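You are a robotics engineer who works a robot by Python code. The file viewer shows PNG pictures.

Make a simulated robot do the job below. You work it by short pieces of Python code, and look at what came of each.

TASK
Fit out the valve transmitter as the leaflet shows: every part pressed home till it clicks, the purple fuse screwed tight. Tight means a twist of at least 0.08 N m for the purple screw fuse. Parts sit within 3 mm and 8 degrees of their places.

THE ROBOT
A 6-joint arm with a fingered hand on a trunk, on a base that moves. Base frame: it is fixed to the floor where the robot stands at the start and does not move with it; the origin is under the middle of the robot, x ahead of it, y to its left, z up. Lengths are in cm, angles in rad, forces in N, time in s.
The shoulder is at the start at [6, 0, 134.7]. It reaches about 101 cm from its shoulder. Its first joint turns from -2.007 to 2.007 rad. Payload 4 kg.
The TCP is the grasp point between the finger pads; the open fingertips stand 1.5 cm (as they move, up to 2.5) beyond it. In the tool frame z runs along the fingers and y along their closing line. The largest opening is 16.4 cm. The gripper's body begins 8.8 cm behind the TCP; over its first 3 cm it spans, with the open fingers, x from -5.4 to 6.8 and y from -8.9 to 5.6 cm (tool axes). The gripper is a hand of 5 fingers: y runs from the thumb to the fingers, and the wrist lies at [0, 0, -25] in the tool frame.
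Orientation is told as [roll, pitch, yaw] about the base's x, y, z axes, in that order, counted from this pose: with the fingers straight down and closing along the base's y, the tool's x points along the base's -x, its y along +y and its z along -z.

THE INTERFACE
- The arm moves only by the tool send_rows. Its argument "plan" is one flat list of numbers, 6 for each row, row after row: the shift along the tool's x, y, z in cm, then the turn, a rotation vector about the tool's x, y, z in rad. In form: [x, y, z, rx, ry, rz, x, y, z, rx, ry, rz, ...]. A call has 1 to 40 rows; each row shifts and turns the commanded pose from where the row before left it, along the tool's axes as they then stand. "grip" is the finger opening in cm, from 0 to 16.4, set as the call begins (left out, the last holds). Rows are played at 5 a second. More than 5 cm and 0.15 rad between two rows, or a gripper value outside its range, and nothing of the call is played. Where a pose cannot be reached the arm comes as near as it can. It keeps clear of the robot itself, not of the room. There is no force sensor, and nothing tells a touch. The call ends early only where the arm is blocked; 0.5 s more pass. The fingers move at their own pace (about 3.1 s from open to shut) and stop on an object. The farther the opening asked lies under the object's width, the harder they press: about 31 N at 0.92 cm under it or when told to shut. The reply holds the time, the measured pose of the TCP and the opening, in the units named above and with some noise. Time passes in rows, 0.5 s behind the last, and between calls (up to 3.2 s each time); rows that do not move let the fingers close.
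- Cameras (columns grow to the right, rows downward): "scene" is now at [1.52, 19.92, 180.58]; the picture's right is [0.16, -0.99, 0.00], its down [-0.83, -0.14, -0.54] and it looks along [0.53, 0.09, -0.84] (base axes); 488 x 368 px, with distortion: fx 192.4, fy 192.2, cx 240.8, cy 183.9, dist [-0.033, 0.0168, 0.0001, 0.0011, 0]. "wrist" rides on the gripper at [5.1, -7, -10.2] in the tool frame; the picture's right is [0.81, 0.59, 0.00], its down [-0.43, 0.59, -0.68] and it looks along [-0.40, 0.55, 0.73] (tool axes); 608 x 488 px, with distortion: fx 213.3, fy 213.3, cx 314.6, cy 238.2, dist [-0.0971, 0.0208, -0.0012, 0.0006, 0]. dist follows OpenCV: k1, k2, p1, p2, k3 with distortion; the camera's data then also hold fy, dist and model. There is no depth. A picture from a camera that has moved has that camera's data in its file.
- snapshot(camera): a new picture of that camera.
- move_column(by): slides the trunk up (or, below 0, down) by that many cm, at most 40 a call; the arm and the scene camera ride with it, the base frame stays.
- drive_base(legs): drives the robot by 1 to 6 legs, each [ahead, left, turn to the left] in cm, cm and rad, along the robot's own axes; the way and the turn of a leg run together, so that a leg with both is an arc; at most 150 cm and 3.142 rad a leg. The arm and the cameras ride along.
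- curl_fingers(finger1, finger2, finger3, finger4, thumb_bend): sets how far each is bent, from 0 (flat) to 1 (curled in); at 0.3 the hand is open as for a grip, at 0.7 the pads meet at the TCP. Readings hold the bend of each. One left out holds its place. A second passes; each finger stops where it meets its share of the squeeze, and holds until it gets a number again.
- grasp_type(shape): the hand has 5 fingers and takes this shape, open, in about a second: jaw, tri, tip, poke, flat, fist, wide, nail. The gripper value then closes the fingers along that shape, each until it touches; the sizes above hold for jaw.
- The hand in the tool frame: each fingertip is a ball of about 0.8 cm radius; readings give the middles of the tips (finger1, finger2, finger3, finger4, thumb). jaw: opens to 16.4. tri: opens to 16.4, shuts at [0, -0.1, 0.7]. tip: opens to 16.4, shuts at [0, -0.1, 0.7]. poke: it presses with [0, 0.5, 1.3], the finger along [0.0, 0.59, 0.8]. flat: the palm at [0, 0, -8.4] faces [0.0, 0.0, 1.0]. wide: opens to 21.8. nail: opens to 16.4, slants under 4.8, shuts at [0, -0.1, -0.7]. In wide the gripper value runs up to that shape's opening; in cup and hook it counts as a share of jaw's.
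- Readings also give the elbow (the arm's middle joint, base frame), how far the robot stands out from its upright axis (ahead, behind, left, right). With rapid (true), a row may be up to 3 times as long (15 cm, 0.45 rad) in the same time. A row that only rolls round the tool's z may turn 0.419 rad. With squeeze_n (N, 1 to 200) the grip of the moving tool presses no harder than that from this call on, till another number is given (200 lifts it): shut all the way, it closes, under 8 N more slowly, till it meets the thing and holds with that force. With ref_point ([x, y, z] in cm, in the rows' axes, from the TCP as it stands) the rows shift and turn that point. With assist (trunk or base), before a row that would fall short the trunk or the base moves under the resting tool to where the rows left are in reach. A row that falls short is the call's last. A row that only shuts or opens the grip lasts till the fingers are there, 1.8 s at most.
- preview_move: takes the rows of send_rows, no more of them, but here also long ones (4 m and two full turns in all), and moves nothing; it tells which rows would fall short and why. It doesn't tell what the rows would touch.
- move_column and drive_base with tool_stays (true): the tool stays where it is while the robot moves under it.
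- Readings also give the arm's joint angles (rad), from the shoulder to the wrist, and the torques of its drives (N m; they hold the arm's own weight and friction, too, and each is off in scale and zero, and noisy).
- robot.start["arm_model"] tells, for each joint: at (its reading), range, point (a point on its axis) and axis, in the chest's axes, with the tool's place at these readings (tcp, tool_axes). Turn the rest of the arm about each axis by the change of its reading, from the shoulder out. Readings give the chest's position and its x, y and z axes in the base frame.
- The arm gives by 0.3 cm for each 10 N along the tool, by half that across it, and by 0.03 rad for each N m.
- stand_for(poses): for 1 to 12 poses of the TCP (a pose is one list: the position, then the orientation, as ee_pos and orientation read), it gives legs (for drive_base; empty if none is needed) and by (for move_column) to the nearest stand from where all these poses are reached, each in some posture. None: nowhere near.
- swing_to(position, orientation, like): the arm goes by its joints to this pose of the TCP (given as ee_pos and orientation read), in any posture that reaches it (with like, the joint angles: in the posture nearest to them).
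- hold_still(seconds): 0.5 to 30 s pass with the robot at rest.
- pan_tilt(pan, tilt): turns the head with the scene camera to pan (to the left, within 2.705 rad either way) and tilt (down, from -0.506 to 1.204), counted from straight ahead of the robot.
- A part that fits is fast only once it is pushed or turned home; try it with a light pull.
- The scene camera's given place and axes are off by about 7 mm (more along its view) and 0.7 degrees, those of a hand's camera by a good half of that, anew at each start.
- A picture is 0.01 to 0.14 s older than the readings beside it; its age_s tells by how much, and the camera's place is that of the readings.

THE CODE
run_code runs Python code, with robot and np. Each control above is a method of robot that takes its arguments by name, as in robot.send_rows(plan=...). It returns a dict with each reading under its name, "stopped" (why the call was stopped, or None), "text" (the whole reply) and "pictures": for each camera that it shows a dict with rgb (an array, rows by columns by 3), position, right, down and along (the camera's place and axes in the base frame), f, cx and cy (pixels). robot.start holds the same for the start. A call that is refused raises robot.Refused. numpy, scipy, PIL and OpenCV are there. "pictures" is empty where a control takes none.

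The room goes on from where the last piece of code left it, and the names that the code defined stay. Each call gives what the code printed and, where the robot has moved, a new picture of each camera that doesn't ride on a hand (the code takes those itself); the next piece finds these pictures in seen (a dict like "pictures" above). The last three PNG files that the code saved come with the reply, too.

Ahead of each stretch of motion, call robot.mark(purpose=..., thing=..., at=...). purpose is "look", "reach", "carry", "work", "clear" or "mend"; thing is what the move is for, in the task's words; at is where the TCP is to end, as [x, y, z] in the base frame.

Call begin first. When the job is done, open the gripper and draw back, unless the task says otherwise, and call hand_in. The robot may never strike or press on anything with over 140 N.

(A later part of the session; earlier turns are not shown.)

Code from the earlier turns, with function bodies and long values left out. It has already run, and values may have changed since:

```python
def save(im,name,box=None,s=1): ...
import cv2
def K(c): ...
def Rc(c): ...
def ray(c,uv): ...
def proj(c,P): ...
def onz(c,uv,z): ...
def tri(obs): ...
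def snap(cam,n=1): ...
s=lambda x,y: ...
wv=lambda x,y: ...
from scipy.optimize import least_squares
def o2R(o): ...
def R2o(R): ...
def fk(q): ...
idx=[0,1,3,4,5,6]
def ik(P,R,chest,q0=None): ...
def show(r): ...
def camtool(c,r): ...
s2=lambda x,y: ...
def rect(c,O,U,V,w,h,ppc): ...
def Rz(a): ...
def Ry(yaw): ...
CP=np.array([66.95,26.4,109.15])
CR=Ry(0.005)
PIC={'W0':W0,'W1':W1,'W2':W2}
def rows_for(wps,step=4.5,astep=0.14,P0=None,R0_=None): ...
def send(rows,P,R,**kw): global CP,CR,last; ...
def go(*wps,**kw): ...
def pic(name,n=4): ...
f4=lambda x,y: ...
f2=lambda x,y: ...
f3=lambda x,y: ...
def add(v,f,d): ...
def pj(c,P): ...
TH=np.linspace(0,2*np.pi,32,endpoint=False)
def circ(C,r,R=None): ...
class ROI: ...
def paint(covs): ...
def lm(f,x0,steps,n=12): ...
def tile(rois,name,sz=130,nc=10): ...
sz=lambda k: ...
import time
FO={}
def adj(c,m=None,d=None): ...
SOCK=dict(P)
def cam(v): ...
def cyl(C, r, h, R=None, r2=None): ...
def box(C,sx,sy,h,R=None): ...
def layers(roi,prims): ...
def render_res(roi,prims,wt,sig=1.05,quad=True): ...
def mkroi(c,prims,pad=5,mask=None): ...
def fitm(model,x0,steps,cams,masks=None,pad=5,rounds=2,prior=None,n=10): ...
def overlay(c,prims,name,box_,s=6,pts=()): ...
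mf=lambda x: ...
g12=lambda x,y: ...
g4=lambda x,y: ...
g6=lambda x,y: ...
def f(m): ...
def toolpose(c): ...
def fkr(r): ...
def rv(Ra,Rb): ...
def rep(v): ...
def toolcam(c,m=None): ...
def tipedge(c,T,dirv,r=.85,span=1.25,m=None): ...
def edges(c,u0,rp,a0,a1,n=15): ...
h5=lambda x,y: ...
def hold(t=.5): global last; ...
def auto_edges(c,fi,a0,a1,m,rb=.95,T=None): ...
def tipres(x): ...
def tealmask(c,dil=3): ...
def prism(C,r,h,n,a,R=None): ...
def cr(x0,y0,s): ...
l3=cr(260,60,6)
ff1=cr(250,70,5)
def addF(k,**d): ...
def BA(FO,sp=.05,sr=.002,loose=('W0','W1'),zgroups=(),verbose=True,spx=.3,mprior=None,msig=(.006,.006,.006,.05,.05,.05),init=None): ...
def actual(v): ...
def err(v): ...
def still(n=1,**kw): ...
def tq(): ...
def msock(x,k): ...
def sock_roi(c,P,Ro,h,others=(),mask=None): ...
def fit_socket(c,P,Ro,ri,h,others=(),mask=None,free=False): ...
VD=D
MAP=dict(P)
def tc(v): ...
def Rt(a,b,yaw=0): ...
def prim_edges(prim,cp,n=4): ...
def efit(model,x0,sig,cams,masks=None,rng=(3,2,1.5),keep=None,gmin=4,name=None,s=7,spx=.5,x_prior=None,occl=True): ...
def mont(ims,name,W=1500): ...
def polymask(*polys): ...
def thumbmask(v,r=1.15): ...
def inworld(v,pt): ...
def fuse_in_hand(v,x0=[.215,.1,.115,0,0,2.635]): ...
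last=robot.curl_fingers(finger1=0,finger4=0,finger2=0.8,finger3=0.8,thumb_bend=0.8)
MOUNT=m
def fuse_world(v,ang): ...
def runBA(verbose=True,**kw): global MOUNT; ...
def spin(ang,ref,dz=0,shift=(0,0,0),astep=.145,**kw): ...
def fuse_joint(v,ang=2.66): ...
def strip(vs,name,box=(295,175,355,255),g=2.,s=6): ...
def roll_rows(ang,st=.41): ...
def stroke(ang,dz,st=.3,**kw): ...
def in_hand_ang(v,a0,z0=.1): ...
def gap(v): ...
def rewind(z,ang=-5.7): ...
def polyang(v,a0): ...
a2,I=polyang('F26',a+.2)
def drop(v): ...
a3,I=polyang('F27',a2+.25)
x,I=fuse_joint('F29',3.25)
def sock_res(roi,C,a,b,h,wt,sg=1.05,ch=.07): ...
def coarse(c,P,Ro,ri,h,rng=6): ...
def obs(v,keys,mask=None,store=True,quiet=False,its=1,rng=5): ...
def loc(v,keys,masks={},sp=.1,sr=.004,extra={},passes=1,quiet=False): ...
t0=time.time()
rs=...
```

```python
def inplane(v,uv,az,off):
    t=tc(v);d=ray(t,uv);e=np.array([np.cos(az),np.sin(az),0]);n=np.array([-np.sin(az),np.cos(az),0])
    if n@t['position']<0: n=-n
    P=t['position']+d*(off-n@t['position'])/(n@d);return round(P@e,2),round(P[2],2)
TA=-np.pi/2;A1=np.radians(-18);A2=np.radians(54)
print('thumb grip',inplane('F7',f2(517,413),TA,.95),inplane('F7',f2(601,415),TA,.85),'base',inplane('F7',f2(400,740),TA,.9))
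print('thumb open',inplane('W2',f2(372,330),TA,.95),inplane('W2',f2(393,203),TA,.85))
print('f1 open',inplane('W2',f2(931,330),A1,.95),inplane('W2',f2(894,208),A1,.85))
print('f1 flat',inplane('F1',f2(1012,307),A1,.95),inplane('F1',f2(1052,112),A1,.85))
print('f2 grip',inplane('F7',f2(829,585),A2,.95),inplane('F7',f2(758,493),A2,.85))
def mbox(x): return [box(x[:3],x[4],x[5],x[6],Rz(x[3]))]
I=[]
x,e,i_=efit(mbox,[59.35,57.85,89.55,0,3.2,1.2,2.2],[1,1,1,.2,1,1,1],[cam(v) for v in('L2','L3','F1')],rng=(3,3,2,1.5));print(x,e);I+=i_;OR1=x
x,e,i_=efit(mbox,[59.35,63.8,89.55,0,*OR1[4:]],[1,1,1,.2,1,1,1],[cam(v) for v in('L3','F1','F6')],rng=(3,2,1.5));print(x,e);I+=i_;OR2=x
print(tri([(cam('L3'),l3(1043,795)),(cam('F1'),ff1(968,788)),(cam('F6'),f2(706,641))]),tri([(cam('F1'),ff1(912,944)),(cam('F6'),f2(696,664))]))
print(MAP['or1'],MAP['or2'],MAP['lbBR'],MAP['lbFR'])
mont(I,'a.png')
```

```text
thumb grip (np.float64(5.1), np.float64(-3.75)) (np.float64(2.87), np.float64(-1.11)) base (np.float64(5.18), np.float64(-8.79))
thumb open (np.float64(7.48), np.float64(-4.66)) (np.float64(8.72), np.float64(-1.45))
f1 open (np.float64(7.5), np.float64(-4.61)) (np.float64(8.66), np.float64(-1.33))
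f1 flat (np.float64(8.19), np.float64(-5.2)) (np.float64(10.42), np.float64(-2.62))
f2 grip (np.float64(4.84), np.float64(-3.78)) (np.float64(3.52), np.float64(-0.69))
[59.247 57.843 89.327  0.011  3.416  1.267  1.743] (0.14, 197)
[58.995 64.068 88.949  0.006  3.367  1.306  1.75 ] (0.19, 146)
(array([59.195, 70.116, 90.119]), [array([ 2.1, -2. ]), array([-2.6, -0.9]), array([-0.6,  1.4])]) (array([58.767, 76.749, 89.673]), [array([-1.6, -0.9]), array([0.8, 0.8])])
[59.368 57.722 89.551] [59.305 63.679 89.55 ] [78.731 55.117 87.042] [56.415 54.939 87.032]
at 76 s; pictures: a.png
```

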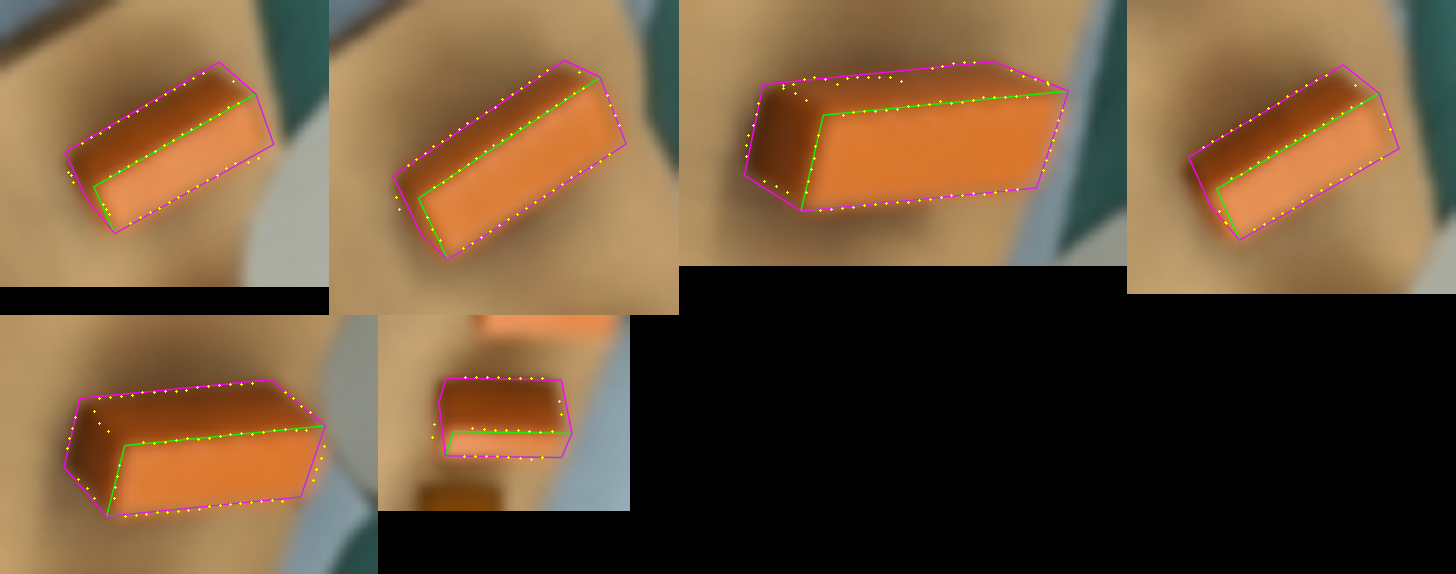

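```python
for n,o in dict(bn=[('L3',l3(466,1028)),('F1',ff1(335,797)),('L2',f4(921,1036)),('F2b',None)],bf=[('L3',l3(593,1178)),('L2',f4(988,1110)),('L1',f4(1022,1170))],rn=[('L3',l3(775,952)),('L2',f4(1109,993)),('L1',f4(1128,1072))],rf=[('L3',l3(853,1085)),('L2',f4(1140,1062)),('L1',f4(1155,1130))],yn=[('L3',l3(567,628)),('F1',ff1(709,392)),('L2',f4(1006,822))],yf=[('L3',l3(655,762)),('F1',ff1(690,595)),('L2',f4(1049,893))]).items():
    print(n,*tri([(cam(v),u) for v,u in o if u is not None]))
FR=np.array([.8,1.78,9,11.75]);FM=np.array([[4.6,-3.7],[5.0,-3.8],[7.5,-4.63],[8.2,-5.2]]);FD=np.array([[2.2,-.85],[3.1,-.95],[8.7,-1.4],[10.4,-2.6]]);FZ=np.array([.68,.67,.7,-1.0])
AZ=np.radians([-18,54,126,198,-90])
def hand_spheres(radii):
    S=[]
    for az,r in zip(AZ,radii):
        e=np.array([np.cos(az),np.sin(az),0]);z=np.array([0,0,1.])
        I_=lambda A:np.array([np.interp(r,FR,A[:,0]),np.interp(r,FR,A[:,1])])
        J=[np.array([5.0,-9.3]),I_(FM),I_(FD),np.array([r,np.interp(r,[.8,9,9.9,11.75],[.68,.7,.3,-1.0])])];RR=[1.2,1.2,.98,.92]
        for i in range(3):
            for t in np.linspace(0,1,7):
                q=J[i]*(1-t)+J[i+1]*t;S.append([*(e*q[0]+z*q[1]),RR[i]*(1-t)+RR[i+1]*t])
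    S+=[[5.8,-8,-11.3,2.5],[0,0,-13.5,5.2]]
    return np.array(S)
ZB=87.35;CHY=-0.052
OB={}   # name: ('box',centre,half,yaw) or ('cyl',centre,(r,halfh))
def obox(n,top,sx,sy,h,yaw=0): OB[n]=('box',np.array(top,float)-[0,0,h/2],np.array([sx,sy,h])/2,yaw)
def ocyl(n,top,r,h): OB[n]=('cyl',np.array(top,float)-[0,0,h/2],np.array([r,h/2]),0)
def sdist(o,P):
    k,C,H,yaw=o;q=(P-C)@Rz(yaw)
    d=np.abs(q)-H if k=='box' else np.c_[np.linalg.norm(q[:,:2],axis=1)-H[0],np.abs(q[:,2])-H[1]]
    return np.linalg.norm(np.maximum(d,0),axis=1)+np.minimum(d.max(1),0)
def clear(P,yaw,rg_,skip=(),spare=(9.0,10.3,11.75)):
    R=Ry(yaw) if np.isscalar(yaw) else yaw;best=(99,None)
    for r in np.atleast_1d(rg_):
        for sp in (spare or [r]):
            S=hand_spheres([sp,r,r,sp,r]);W=S[:,:3]@R.T+P
            for n,o in OB.items():
                if n in skip: continue
                d=(sdist(o,W)-S[:,3]).min()
                if d<best[0]: best=(round(float(d),2),n)
    return best
obox('chassis',[70.3,27.1,91.7],20.4,42.6,6,CHY);obox('trafo',[78,43.4,97.5],5.4,6.1,6,CHY)
obox('lboard',[67.6,66.5,ZB],22.4,23,1.5);obox('rboard',[71.5,-10.3,ZB],30.5,21.3,1.5)
for k in SOCK: ocyl('s_'+k,MAP[k],sz(k)[0],1.2)
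ocyl('fuse',MAP['pur']+[0,0,1.62],1.22,1.6)
OB['leaflet']=('box',np.array([96,24,98.]),np.array([8.5,22,14.]),0)
obox('or1',[59.3,57.85,89.2],3.4,1.25,1.8);obox('or2',[59.25,63.9,89.2],3.4,1.25,1.8)
obox('g1',[59.2,70.1,90.1],2.4,.9,2.7);obox('g2',[59.1,76,90.1],2.4,.9,2.7)
```

```text
bn [75.134 67.155 91.629] [array([-0.7,  0.6]), array([ 0.1, -0. ]), array([ 0.5, -0.5])]
bf [75.181 74.672 91.375] [array([-0.5,  0.2]), array([0.3, 0.1]), array([ 0.1, -0.2])]
rn [67.205 70.16  91.072] [array([-0.2,  0.4]), array([-0.4, -0.7]), array([0.5, 0.3])]
rf [67.421 75.721 91.323] [array([-1.6,  0.6]), array([ 0.6, -0.3]), array([ 0.7, -0.2])]
yn [67.261 58.763 91.498] [array([-0.4, -1. ]), array([0.1, 1.4]), array([-0.2,  0.2])]
yf [67.217 62.942 91.409] [array([-0.2, -0.2]), array([0.1, 0.4]), array([-0. , -0.1])]
at 76 s; pictures: none, as the robot has not moved
```

```python
obox('ycoil',[67.2,60.9,91.4],3.1,5.3,4.1);obox('rcoil',[67.3,72.9,91.3],2.9,6.8,4);obox('bcoil',[75.15,70.9,91.5],2.7,8.4,4.1)
for n,z in(('or1',89.15),('or2',89.15),('g1',90.0),('g2',90.0)):
    C=OB[n][1];print(n,[(round(y,2),clear(np.array([C[0],C[1],z]),y,[1.3,2.3],skip=[n,'lboard'])) for y in(0,np.pi)])
for n in('o1','o2','w1','w2'):
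    C=(MAP[n+'f']+MAP[n+'b'])/2;d=MAP[n+'b']-MAP[n+'f'];print(n,C,np.arctan2(d[1],d[0]),np.linalg.norm(d),[clear(C+[0,0,1.8 if n[0]=='o' else 2.6],y+CHY,[1.3,2.3],skip=['s_'+n+'f','s_'+n+'b']) for y in(0,np.pi)])
print(last['joint angles'])
```

```text
or1 [(0, (1.78, 'or2')), (3.14, (-2.1, 'ycoil'))]
or2 [(0, (-2.15, 'ycoil')), (3.14, (0.9, 'g1'))]
g1 [(0, (1.11, 'rcoil')), (3.14, (-2.03, 'rcoil'))]
g2 [(0, (-2.13, 'rcoil')), (3.14, (1.4, 'rcoil'))]
o1 [63.044 15.338 92.852] -0.05350310599574827 2.1973964058667637 [(1.19, 'fuse'), (1.33, 'chassis')]
o2 [62.781 10.349 92.839] -0.05012420340884749 2.2115492602977143 [(0.81, 'fuse'), (1.32, 'chassis')]
w1 [64.291 40.735 92.978] -0.05679474798603104 1.3943341331648096 [(1.63, 's_r1'), (-1.24, 'trafo')]
w2 [64.52  45.221 92.98 ] -0.044072724004118 1.3893189042027378 [(-1.24, 'trafo'), (0.57, 'trafo')]
[0.375, 0.648, 0.0, 1.962, -0.003, 0.529, -0.335]
at 76 s; pictures: none, as the robot has not moved
```

```python
CY=float(R2o(CR)[2])   # unwrapped commanded yaw
def smooth_path(vias,yaw1=None,rad=4.,vmax=4.6,acc=1.3,wmax=.142,yspan=(.08,.9),vz0=None):
    pts=[CP.copy()]+[np.array(v,float) for v in vias];dense=[pts[0]]
    for i in range(1,len(pts)):
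        if i<len(pts)-1:
            a,b,c_=pts[i-1],pts[i],pts[i+1];la,lc=np.linalg.norm(a-b),np.linalg.norm(c_-b)
            ra=min(rad,la*(.5 if i>1 else .6));rc=min(rad,lc*(.5 if i<len(pts)-2 else .6))
            A=b+(a-b)/la*ra;C=b+(c_-b)/lc*rc
            dense+=list(np.linspace(dense[-1],A,60)[1:])
            t=np.linspace(0,1,30)[1:,None];dense+=list((1-t)**2*A+2*t*(1-t)*b+t*t*C)
        else: dense+=list(np.linspace(dense[-1],pts[i],80)[1:])
    D=np.array(dense);ds=np.linalg.norm(np.diff(D,axis=0),axis=1)+1e-9;s=np.r_[0,np.cumsum(ds)]
    y1=CY if yaw1 is None else yaw1;u=np.clip((s/s[-1]-yspan[0])/(yspan[1]-yspan[0]),0,1)
    g=np.minimum(np.minimum(u,1-u)/.12,1)+1e-6*0;g=np.cumsum(g*np.r_[0,ds]);Y=CY+(y1-CY)*(g/g[-1] if g[-1]>0 else u)
    v=np.minimum(vmax,wmax/(np.abs(np.gradient(Y,s))+1e-9));v[0]=.25;v[-1]=.12
    for i in range(1,len(v)): v[i]=min(v[i],np.sqrt(v[i-1]**2+2*acc*ds[i-1]))
    for i in range(len(v)-2,-1,-1): v[i]=min(v[i],np.sqrt(v[i+1]**2+2*acc*.7*ds[i]))
    T=np.r_[0,np.cumsum(2*ds/(v[1:]+v[:-1]))];n=int(np.ceil(T[-1]));tt=np.arange(1,n+1)/n*T[-1]
    return [(np.array([np.interp(t,T,D[:,k]) for k in range(3)]),float(np.interp(t,T,Y))) for t in tt]
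HELD=None  # spheres in tool frame
def path_clear(W,rg_,skip=(),ERR=np.array([-.2,-.05,0])):
    best=(99,)
    for i,(P,y) in enumerate(W):
        d=clear(P+ERR,y,rg_,skip)
        if HELD is not None:
            Q=HELD[:,:3]@Ry(y).T+P+ERR
            for n,o in OB.items():
                if n not in skip: d=min(d,(round(float((sdist(o,Q)-HELD[:,3]).min()),2),'held-'+n))
        if d[0]<best[0]: best=(d[0],d[1],i)
    return best
def fly(vias,yaw=None,rg_=(2.,),skip=(),need=.3,pre=0,post=0,path={},**kw):
    global CY
    W=smooth_path(vias,yaw,**path);cl=path_clear(W,rg_,skip);print('rows',len(W),'clearance',cl)
    assert cl[0]>=need,'too close'
    W=[(CP.copy(),CY)]*pre+W+[W[-1]]*post
    while W:
        part,W=W[:40],W[40:]
        rows,P,R=rows_for([(p,y,4.99) for p,y in part],astep=.1499);r=send(rows,P,R,**kw);CY=part[-1][1];kw={}
        assert not r['stopped']
    return r
robot.mark(purpose='reach',thing='orange part (first)',at=[59.3,57.85,89.2])
fly([[69.4,9.6,99],[60,30,99],[59.5,57.9,98],[59.5,57.9,93.5]],0.0,rg_=(2.3,),skip=['fuse','s_pur'],grip=3.2)
c=pic('O1');rep('O1');print(last['fingertips'])
x,e,I=efit(mbox,[59.3,57.85,89.2,0.01,3.4,1.26,1.75],[1,1,.1,.2,.05,.05,.05],[cam('O1')],masks=[thumbmask('O1')],rng=(5,3,2,1.5));print(x,e);mont(I,'a.png')
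save(c['rgb'],'b.png',None,2)
```

```text
rows 19 clearance (2.07, 'chassis', 0)
t 81.4 cmd [59.5 57.9 93.5] err [-0.24 -0.11 -0.23] rot err [-0.001  0.006 -0.003] grip 3.16 
O1 cam-cmd [-0.225  0.046 -0.152] [-0.     0.006 -0.002] | ee-cam [-0.015 -0.156 -0.078] [-0.001  0.    -0.001] | fk-cam [-0.076 -0.326  0.243] [ 0.001 -0.003 -0.003]
[[10.9, -3.51, -0.72], [1.36, 1.93, 0.66], [-1.45, 1.97, 0.57], [-11.36, -3.6, -1.06], [0.03, -2.46, 0.68]]
[59.243 57.865 89.201  0.032  3.4    1.265  1.749] (0.17, 67)
at 81 s; pictures: scene, a.png, b.png
```

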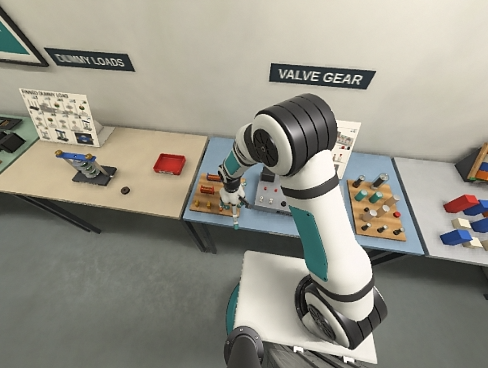

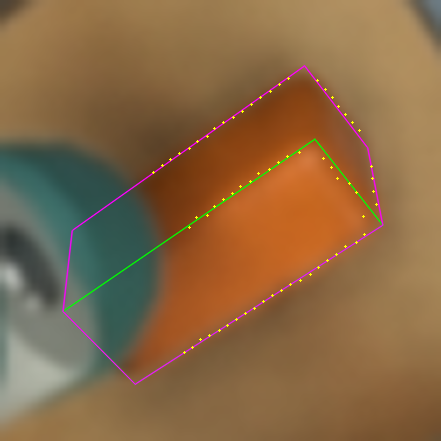

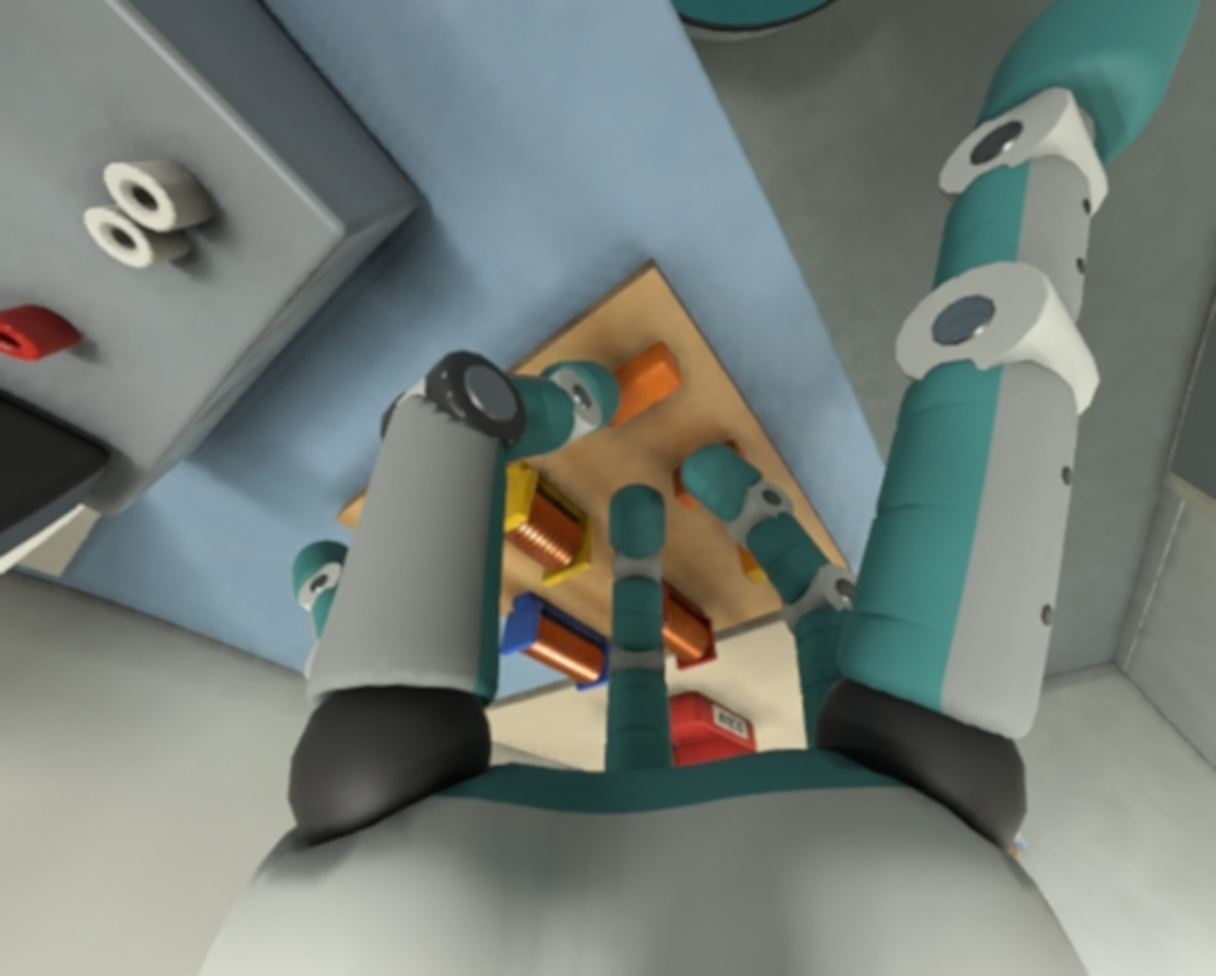

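```python
def down(tgt,yaw=None,**kw):
    global CY
    W=smooth_path([tgt],yaw,vmax=2.,acc=.8);rows,P,R=rows_for([(p,y,4.99) for p,y in W],astep=.1499);r=send(rows,P,R,**kw);CY=W[-1][1];return r
def box_tool(v,x0,dims,sig=(.5,.5,.1,.2,.04,.04),rng=(5,3,2,1.5),masks=None):
    mdl=lambda x:[box(x[:3],*dims,Rt(x[4],x[5],x[3]))]
    x,e,I=efit(mdl,x0,sig,[tc(v)],masks=[thumbmask(v)] if masks is None else masks,rng=rng);print(v,'in hand',x,e);return x,I
def w2t(v,P,yaw):
    p,R=actual(v);d=R.T@np.array([np.cos(yaw),np.sin(yaw),0]);a=np.arctan2(-d[1],d[0]);return np.r_[R.T@(np.array(P)-p),(a+np.pi/2)%np.pi-np.pi/2,0,0]
OD=(3.4,1.26,1.75);Pw=x[:3].copy();yw=.015
down(np.array([Pw[0],Pw[1]+.1,89.15])-err('O1'),yw);pic('O2');rep('O2')
x2,I=box_tool('O2',w2t('O2',Pw,yw),OD,sig=(.5,.5,.1,.2,.01,.01))
mont(I,'a.png');strip(['O2'],'b.png',box=(250,160,400,300),g=1.2,s=6)
```

```text
t 82.6 cmd [59.468 57.919 89.302] err [-0.238 -0.109 -0.072] rot err [-0.003  0.002 -0.005] grip 3.16 
O2 cam-cmd [-0.195  0.012 -0.086] [-0.004  0.003 -0.003] | ee-cam [-0.042 -0.121  0.014] [ 0.001 -0.002 -0.002] | fk-cam [-0.18  -0.331  0.158] [ 0.    -0.001 -0.002]
O2 in hand [-0.007  0.015  0.052  0.025  0.002  0.   ] (0.14, 119)
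at 83 s; pictures: scene, a.png, b.png
```

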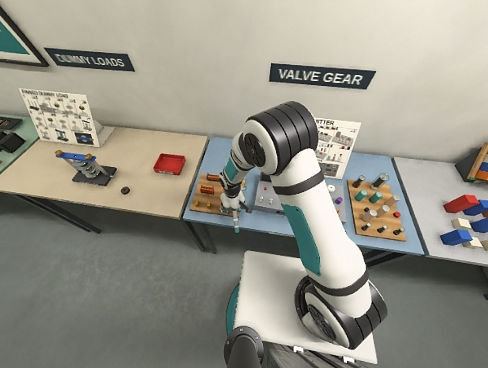

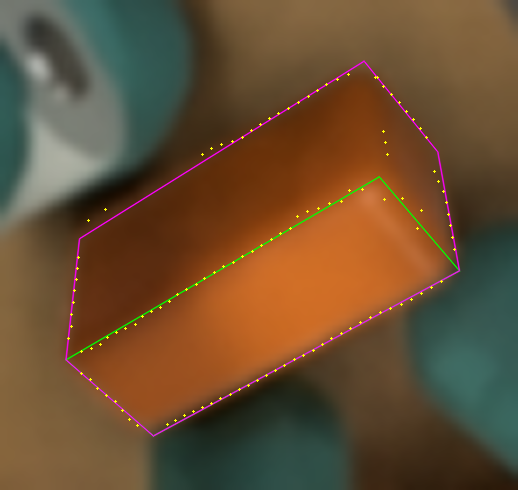

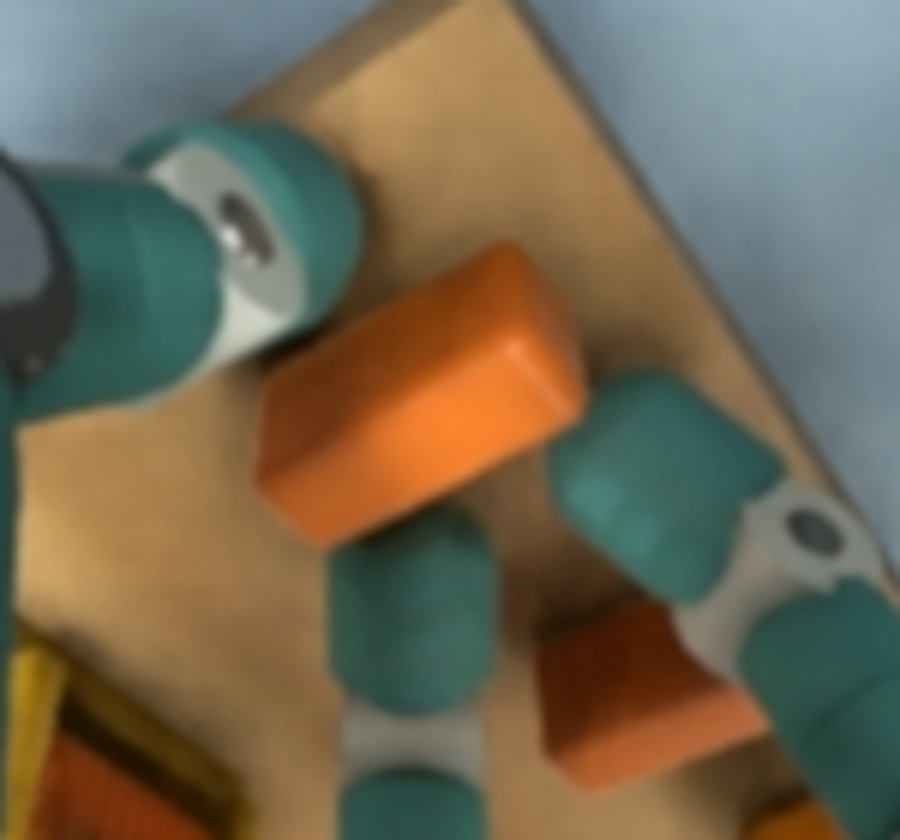

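```python
r=still(2,grip=0,squeeze_n=30);print(r['fingertips'],r['bend']);pic('O3')
x3,I=box_tool('O3',x2,OD)
robot.mark(purpose='carry',thing='orange part (first)',at=[62.8,10.35,94.7])
del OB['or1']
HELD=np.array([[sx,0,z,.75] for sx in(-1.1,1.1) for z in(.7,1.3,2.1)])
fly([CP+[0,0,9.5],[61,40,99.3]],-0.02,rg_=(1.3,),skip=['lboard'],path=dict(rad=4,yspan=(.3,1)));pic('O4');print(last['fingertips'])
x4,I2=box_tool('O4',x3,OD)
mont(I+I2,'a.png');strip(['O3','O4'],'b.png',box=(250,160,400,300),g=1.2,s=5)
```

```text
t 84.3 cmd [59.468 57.919 89.302] err [-0.218 -0.089 -0.032] rot err [-0.003 -0.    -0.005] grip 1.29 
[[10.11, -3.29, -0.09], [0.67, 1.18, 0.46], [-0.68, 1.23, 0.56], [-10.06, -3.26, -0.14], [-0.02, -1.08, 0.58]] [0.16, 0.68, 0.68, 0.16, 0.68]
O3 in hand [ 0.014  0.057 -0.031 -0.011  0.003 -0.009] (0.15, 73)
rows 10 clearance (1.95, 'ycoil', 0)
t 86.7 cmd [61.  40.  99.3] err [-0.38  0.05  0.09] rot err [-0.002  0.002  0.001] grip 1.29 
[[8.91, -2.88, 0.44], [0.67, 1.18, 0.46], [-0.68, 1.23, 0.56], [-9.61, -3.16, 0.17], [-0.02, -1.08, 0.58]]
O4 in hand [ 0.021 -0.006 -0.062 -0.008  0.001 -0.011] (0.11, 70)
at 87 s; pictures: scene, a.png, b.png
```

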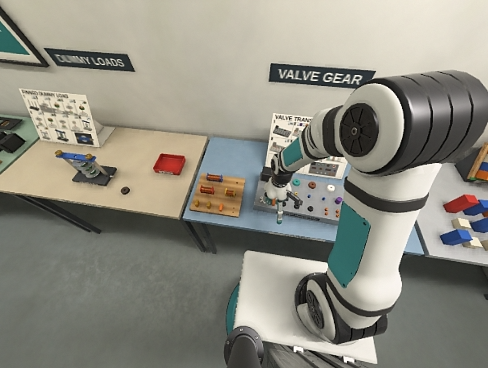

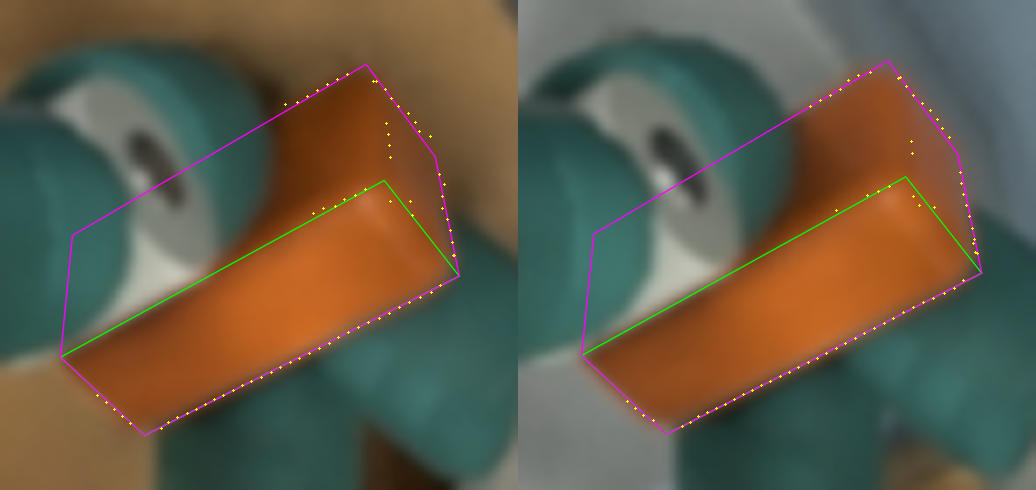

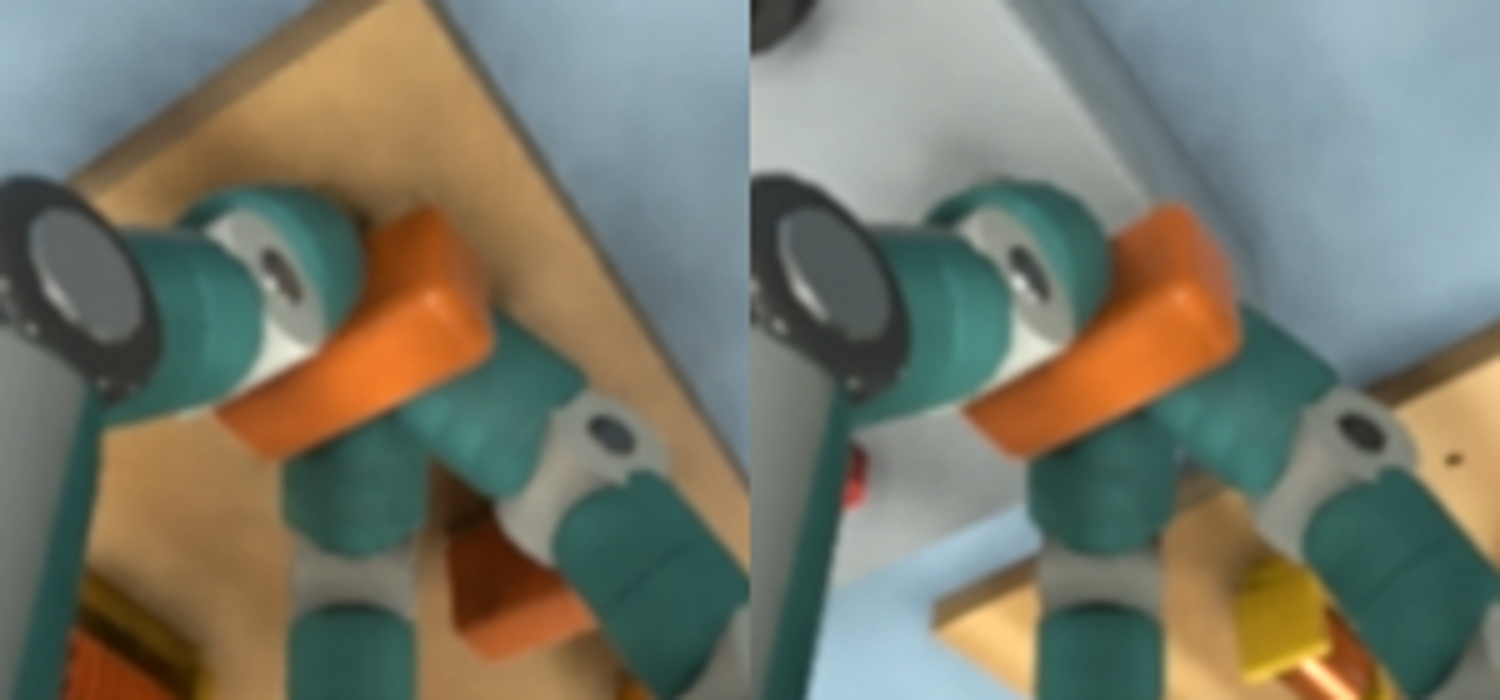

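```python
def handmask(v,held=(),grow=.25):
    c=PIC[v];t=tc(v);T=np.array(c['r']['fingertips']);S=hand_spheres(np.linalg.norm(T[:,:2],axis=1))[:-2];m=np.ones((488,608),np.uint8)
    for s_ in S:
        d=s_[:3]-t['position'];n=np.linalg.norm(d);rr=s_[3]+grow;e=d/n;a=np.cross(e,[0,0,1.]);a/=np.linalg.norm(a);b=np.cross(e,a)
        Q=s_[:3]+rr*(np.cos(TH)[:,None]*a+np.sin(TH)[:,None]*b)*n/np.sqrt(max(n*n-rr*rr,1))
        q=(Q-t['position'])@Rc(t)
        if (q[:,2]<.3*np.linalg.norm(q,axis=1)).any(): continue
        cv2.fillConvexPoly(m,cv2.convexHull(pj(t,Q).round().astype(np.int32)),0)
    m[370:]=0
    for p in held: 
        h=np.ones_like(m);cv2.fillConvexPoly(h,cv2.convexHull(pj(t,np.r_[p[1],p[2]]).round().astype(np.int32)),0);m&=cv2.erode(h,np.ones((5,5),np.uint8))
    return m
FREE=set(SOCK)-{'pur'}
def visible(v,held=(),maxd=30):
    m=handmask(v,held);c=cam(v);out=[]
    for k in FREE:
        P=MAP[k];d=P-c['position']
        if np.linalg.norm(d)>maxd or d@c['along']<.45*np.linalg.norm(d): continue
        Q=np.r_[circ(P,sz(k)[0]+.05),circ(P-[0,0,.6],sz(k)[0]+.05)];uv=pj(c,Q).round().astype(int)
        if uv.min()<3 or uv[:,0].max()>604 or uv[:,1].max()>484 or not m[uv[:,1],uv[:,0]].all(): continue
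        seg=(Q[::4,None]+(c['position']-Q[::4])[:,None]*np.linspace(.03,.8,40)[None,:,None]).reshape(-1,3)
        if any(sdist(o,seg).min()<.1 for n,o in OB.items() if not n.startswith('s_') and n not in('chassis','leaflet')): continue
        out.append((np.linalg.norm(d),k))
    return [k for d,k in sorted(out)]
def autoloc(v,held=(),n=6,name=None,**kw):
    VD[v]=np.zeros(6);ks=visible(v,held)[:n];print(ks)
    rs=loc(v,ks,**kw) if ks else []
    if name and rs: tile(rs,name,110,len(rs))
    return ks
def hbox(x,dims): return box(x[:3],*dims,Rt(x[4],x[5],x[3]))
def pins_err(v,x,depth,half,ka,kb):
    p,R=actual(v);Rp=Rt(x[4],x[5],x[3]);Q=np.array([p+R@(x[:3]+Rp@[s*half,0,-depth]) for s in(-1,1)]);S=np.array([MAP[ka],MAP[kb]])
    if np.linalg.norm(Q[0]-S[0])>np.linalg.norm(Q[1]-S[0]): Q=Q[::-1]
    d=S.mean(0)-Q.mean(0);a,b=Q[1]-Q[0],S[1]-S[0];dy=np.arctan2(a[0]*b[1]-a[1]*b[0],a[:2]@b[:2]);print('to go',d,'yaw',round(dy,4),'end tilt',round(Q[1,2]-Q[0,2],3));return d,dy
def view(v,name,prims=(),box_=(220,130,440,330),s=5,g=1.):
    c=dict(cam(v));c['rgb']=np.clip(c['rgb']*float(g),0,255).astype(np.uint8);return overlay(c,prims,name,box_,s)
def socks(ks): return [cyl(MAP[k],sz(k)[0],sz(k)[2]) for k in ks]
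xh=np.r_[0.02,.02,-.03,-.008,0,0]
C=(MAP['o2f']+MAP['o2b'])/2;yaw=-.051+.008
tgt=C-Ry(yaw)@(xh[:3]+[0,0,1.75])+[0,0,1.5]-np.array([-.2,-.05,.03])
fly([[tgt[0],tgt[1]+3,99],tgt],yaw,rg_=(1.3,),skip=['s_o2f','s_o2b'],path=dict(rad=3));pic('O5');rep('O5')
x5,I=box_tool('O5',xh,OD);ks=autoloc('O5',[hbox(x5,OD)],name='c.png');pins_err('O5',x5,1.75,1.1,'o2f','o2b');pins_err('O5',xh,1.75,1.1,'o2f','o2b')
view('O5','a.png',socks(['o2f','o2b']+ks),box_=(150,60,480,330),s=4);mont(I,'b.png')
```

```text
rows 11 clearance (1.07, 'fuse', 9)
t 89.8 cmd [63.    10.378 96.029] err [-0.27  -0.128  0.051] rot err [-0.002  0.003 -0.005] grip 1.29 
O5 cam-cmd [-0.296 -0.134  0.015] [-0.002  0.004 -0.001] | ee-cam [0.025 0.006 0.036] [ 0.    -0.001 -0.004] | fk-cam [-0.141 -0.091  0.139] [ 0.    -0.003 -0.003]
O5 in hand [ 0.075 -0.119 -0.104 -0.029 -0.016 -0.035] (0.16, 77)
[]
to go [ 0.101  0.198 -1.56 ] yaw 0.0237 end tilt 0.068
to go [ 0.103  0.087 -1.485] yaw 0.0022 end tilt -0.009
at 90 s; pictures: scene, a.png, b.png
```

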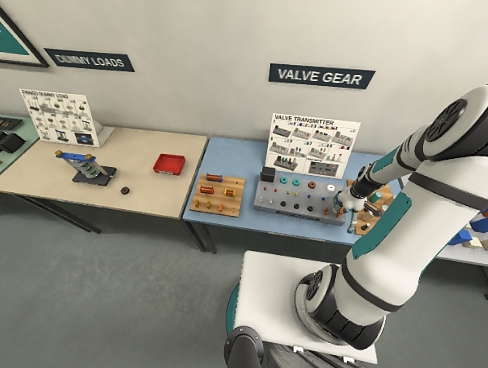

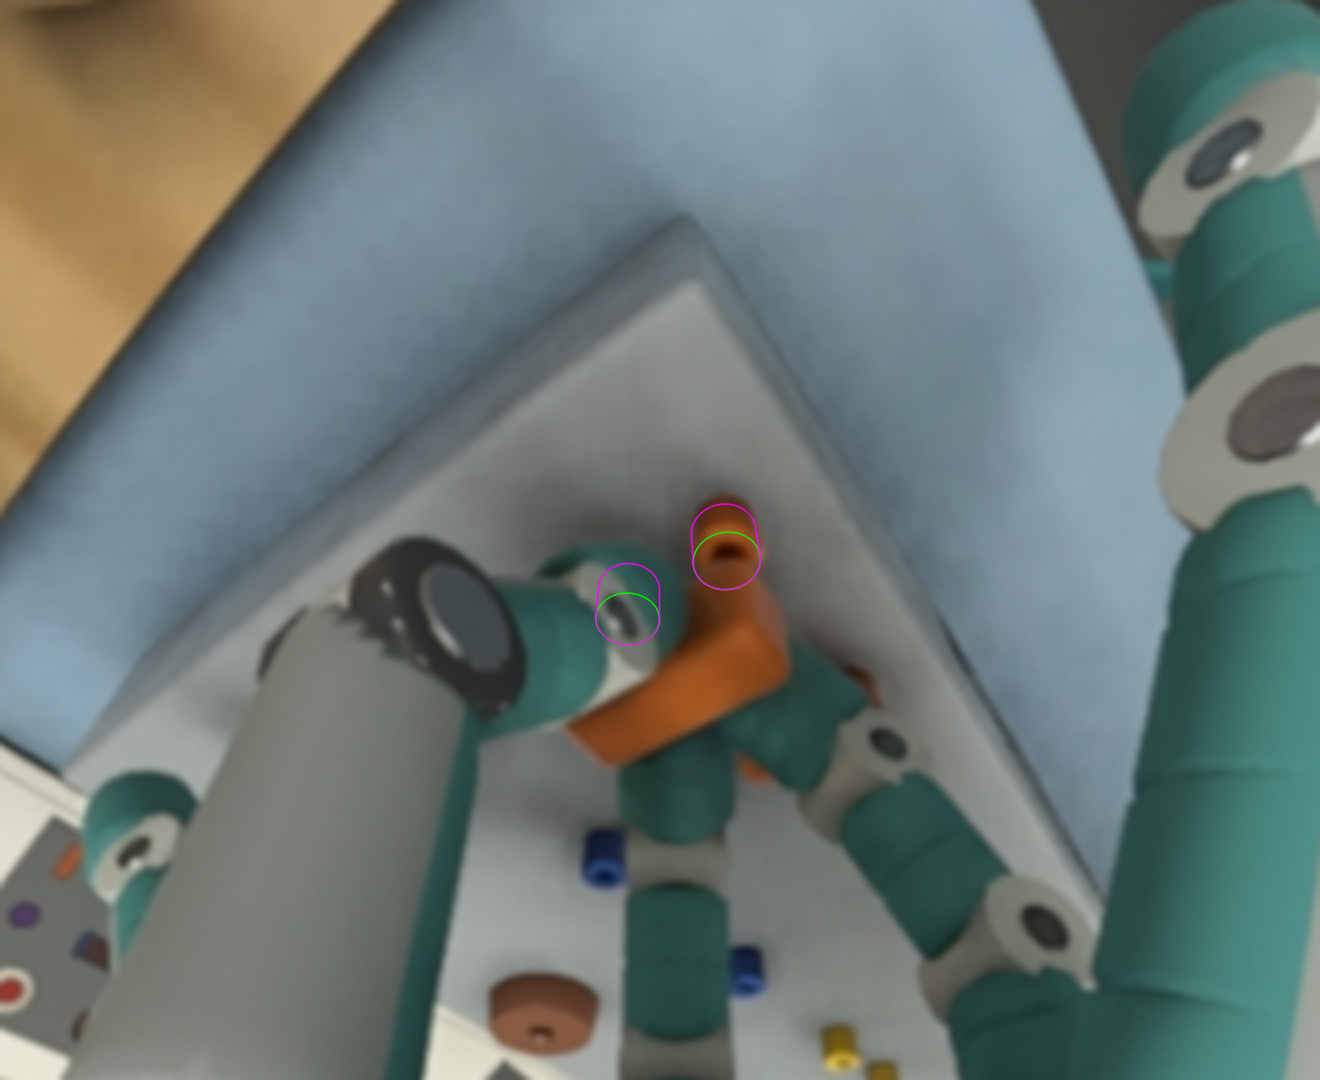

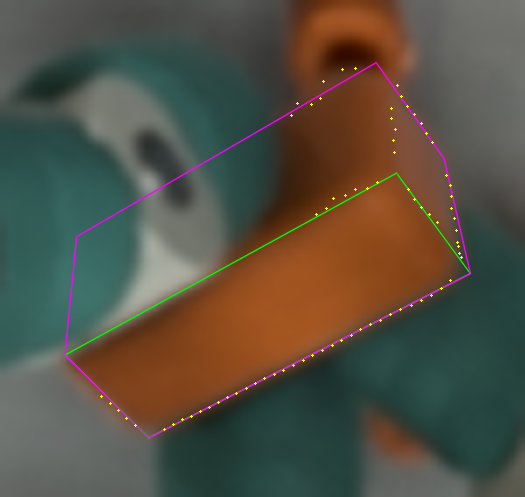

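```python
m=handmask('O5',[hbox(xh,OD)],grow=0);I=PIC['O5']['rgb'].copy();cs,_=cv2.findContours(m,cv2.RETR_LIST,cv2.CHAIN_APPROX_NONE);cv2.drawContours(I,cs,-1,(255,0,0),1);save(I,'a.png',(100,40,560,400),3)
h=np.ones((488,608),np.uint8);p=hbox(xh,OD);cv2.fillConvexPoly(h,cv2.convexHull(pj(tc('O5'),np.r_[p[1],p[2]]).round().astype(np.int32)),0);h=cv2.erode(h,np.ones((3,3),np.uint8))*tealmask(PIC['O5'],1)
rs=loc('O5',['o2f','b1','brown','y1'],masks={k:h for k in('o2f','b1')});tile(rs,'b.png',150,4)
d,dy=pins_err('O5',xh,1.75,1.1,'o2f','o2b')
strip(['O4','O5'],'c.png',box=(280,190,360,260),g=1.4,s=8)
```

```text
loc O5 [ 0.002  0.    -0.003] [0.049 0.035 0.095] res px [ 0.1 -0.1 -0.4  0.5  0.3 -0.4 -0.1  0.1]
to go [ 0.037  0.049 -1.588] yaw 0.0052 end tilt -0.01
at 90 s; pictures: a.png, b.png, c.png
```

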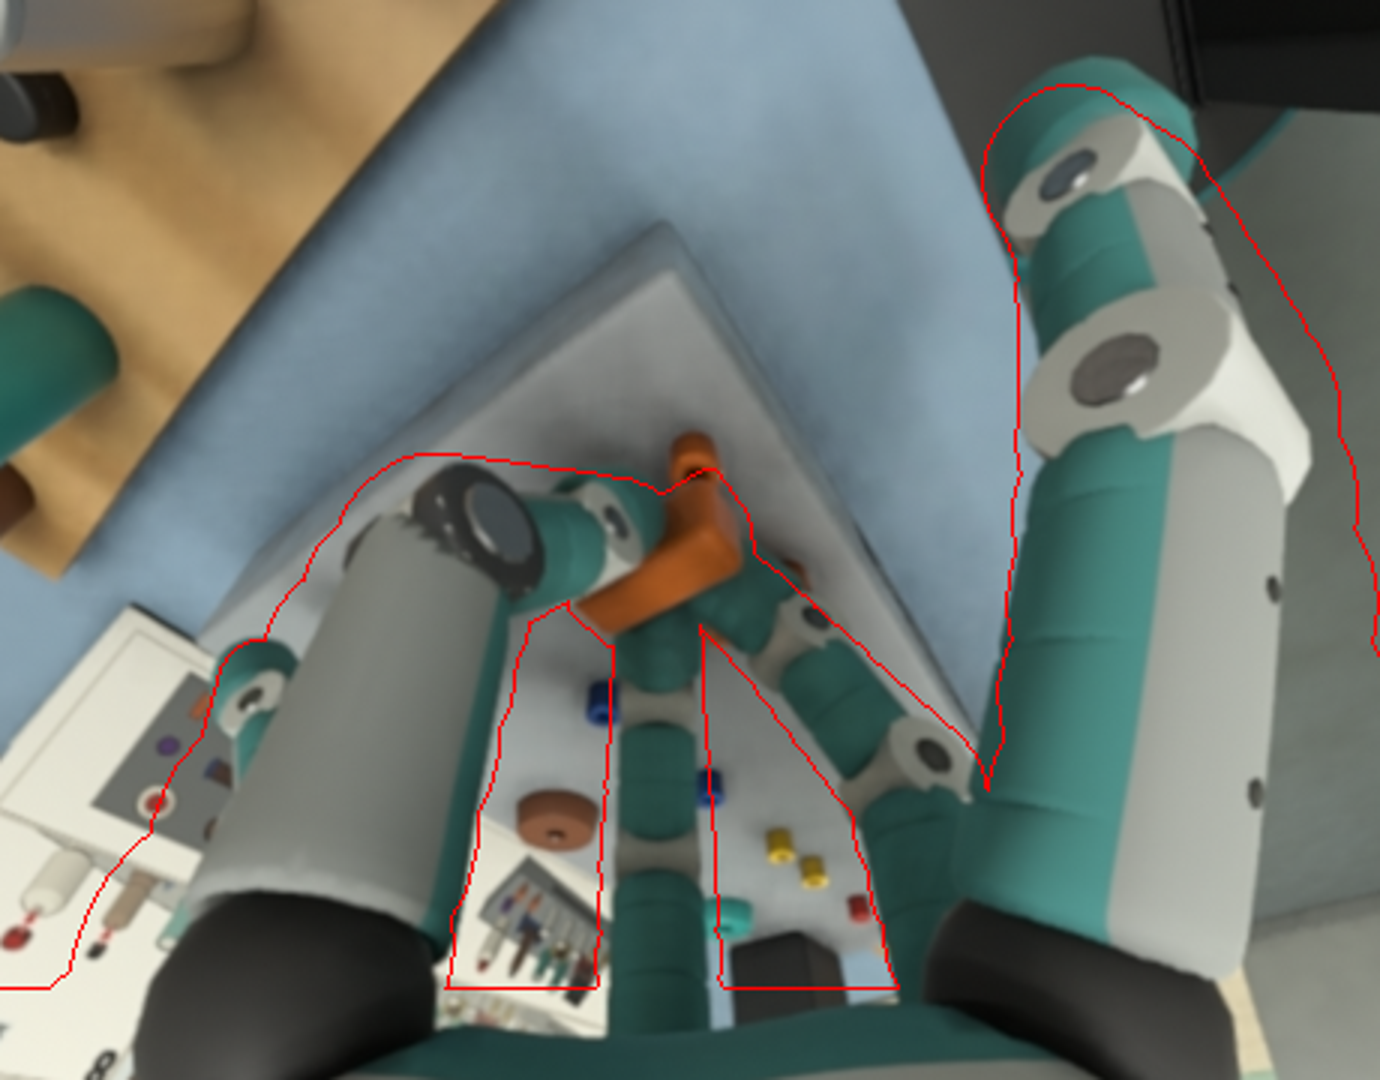

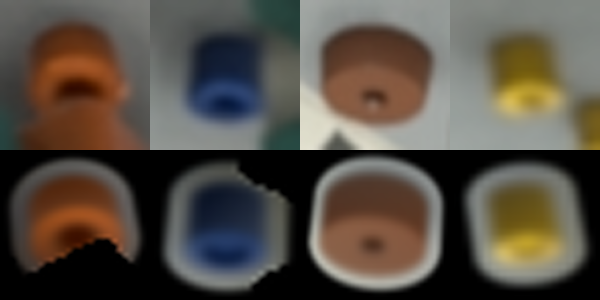

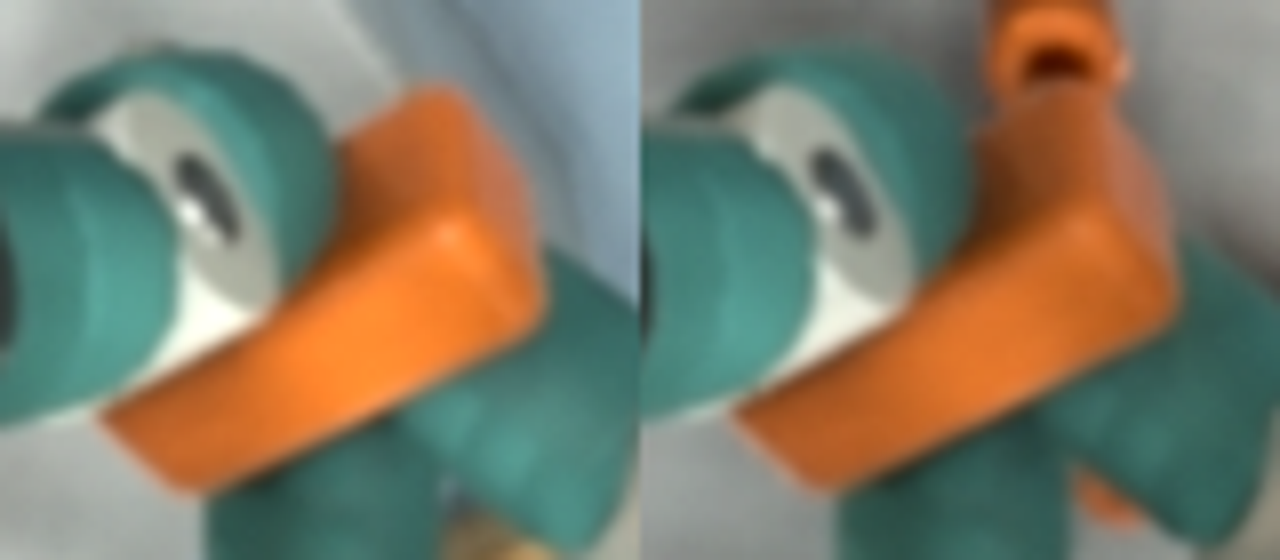

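```python
def jac(q):
    p0,R0_=fk(q);J=[]
    for i in idx:
        q2=np.array(q,float);q2[i]+=1e-4;J.append((fk(q2)[0]-p0)/1e-4/100)
    return np.array(J)
def setref():
    global TREF,EREF
    TREF=np.array(last['joint torques'])[idx];EREF=np.array(last['ee_pos'])-CP
def force():
    J=jac(last['joint angles']);dt=np.array(last['joint torques'])[idx]-TREF;w=1/np.array([.8,1.2,.7,.15,.2,1e3])
    F=np.linalg.lstsq(J*w[:,None],-dt*w,rcond=None)[0];print('  force on hand',np.round(F,1),'lag',np.array(last['ee_pos'])-CP-EREF,'tq',last['joint torques']);return F
def nudge(d,dyaw=0,st=.35,post=0,**kw):
    global CY
    d=np.array(d,float);n=max(1,int(np.ceil(abs(d[2])/st)));W=[]
    for i in range(1,n+1):
        k=min(1,i/min(n,2));W.append((CP+[d[0]*k,d[1]*k,d[2]*i/n],CY+dyaw*k,4.99))
    W+=[W[-1]]*post
    rows,P,R=rows_for(W,astep=.1499);r=send(rows,P,R,**kw);CY+=dyaw;return r
robot.mark(purpose='work',thing='orange part (first)',at=[62.8,10.35,94.6])
setref();nudge([.04,.1,-1.3],.005);force();pic('O6');rep('O6');print(last['fingertips'])
def qloc(v,ks,held=(),name=None):
    m=handmask(v,held,grow=-.08).astype(float);rs=loc(v,ks,masks={k:m for k in ks})
    if name: tile(rs,name,130,len(rs))
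qloc('O6',['b1','brown','y1'],[hbox(xh,OD)]);pins_err('O6',xh,1.75,1.1,'o2f','o2b')
strip(['O5','O6'],'c.png',box=(280,170,360,260),g=1.4,s=8)
```

```text
t 91.1 cmd [63.04  10.478 94.729] err [-0.2   -0.158  0.091] rot err [-0.004  0.003  0.   ] grip 1.31 
  force on hand [-1.  -0.1  2.2] lag [ 0.07 -0.03  0.04] tq [-0.32, -16.67, -0.71, -4.19, 0.05, -0.42, 0.16]
O6 cam-cmd [-0.24  -0.137  0.104] [-0.002  0.006  0.001] | ee-cam [ 0.039 -0.022 -0.014] [-0.002 -0.003 -0.001] | fk-cam [-0.202 -0.062  0.055] [-0.    -0.002 -0.001]
[[8.91, -2.88, 0.44], [0.79, 1.11, 0.52], [-0.66, 1.13, 0.57], [-9.73, -3.27, 0.19], [-0.01, -1.21, 0.55]]
loc O6 [0.001 0.003 0.001] [0.109 0.023 0.011] res px [-0.3  0.2  0.4 -0.6 -0.   0.2]
to go [-0.053 -0.056 -0.278] yaw -0.0062 end tilt -0.019
at 91 s; pictures: scene, c.png
```

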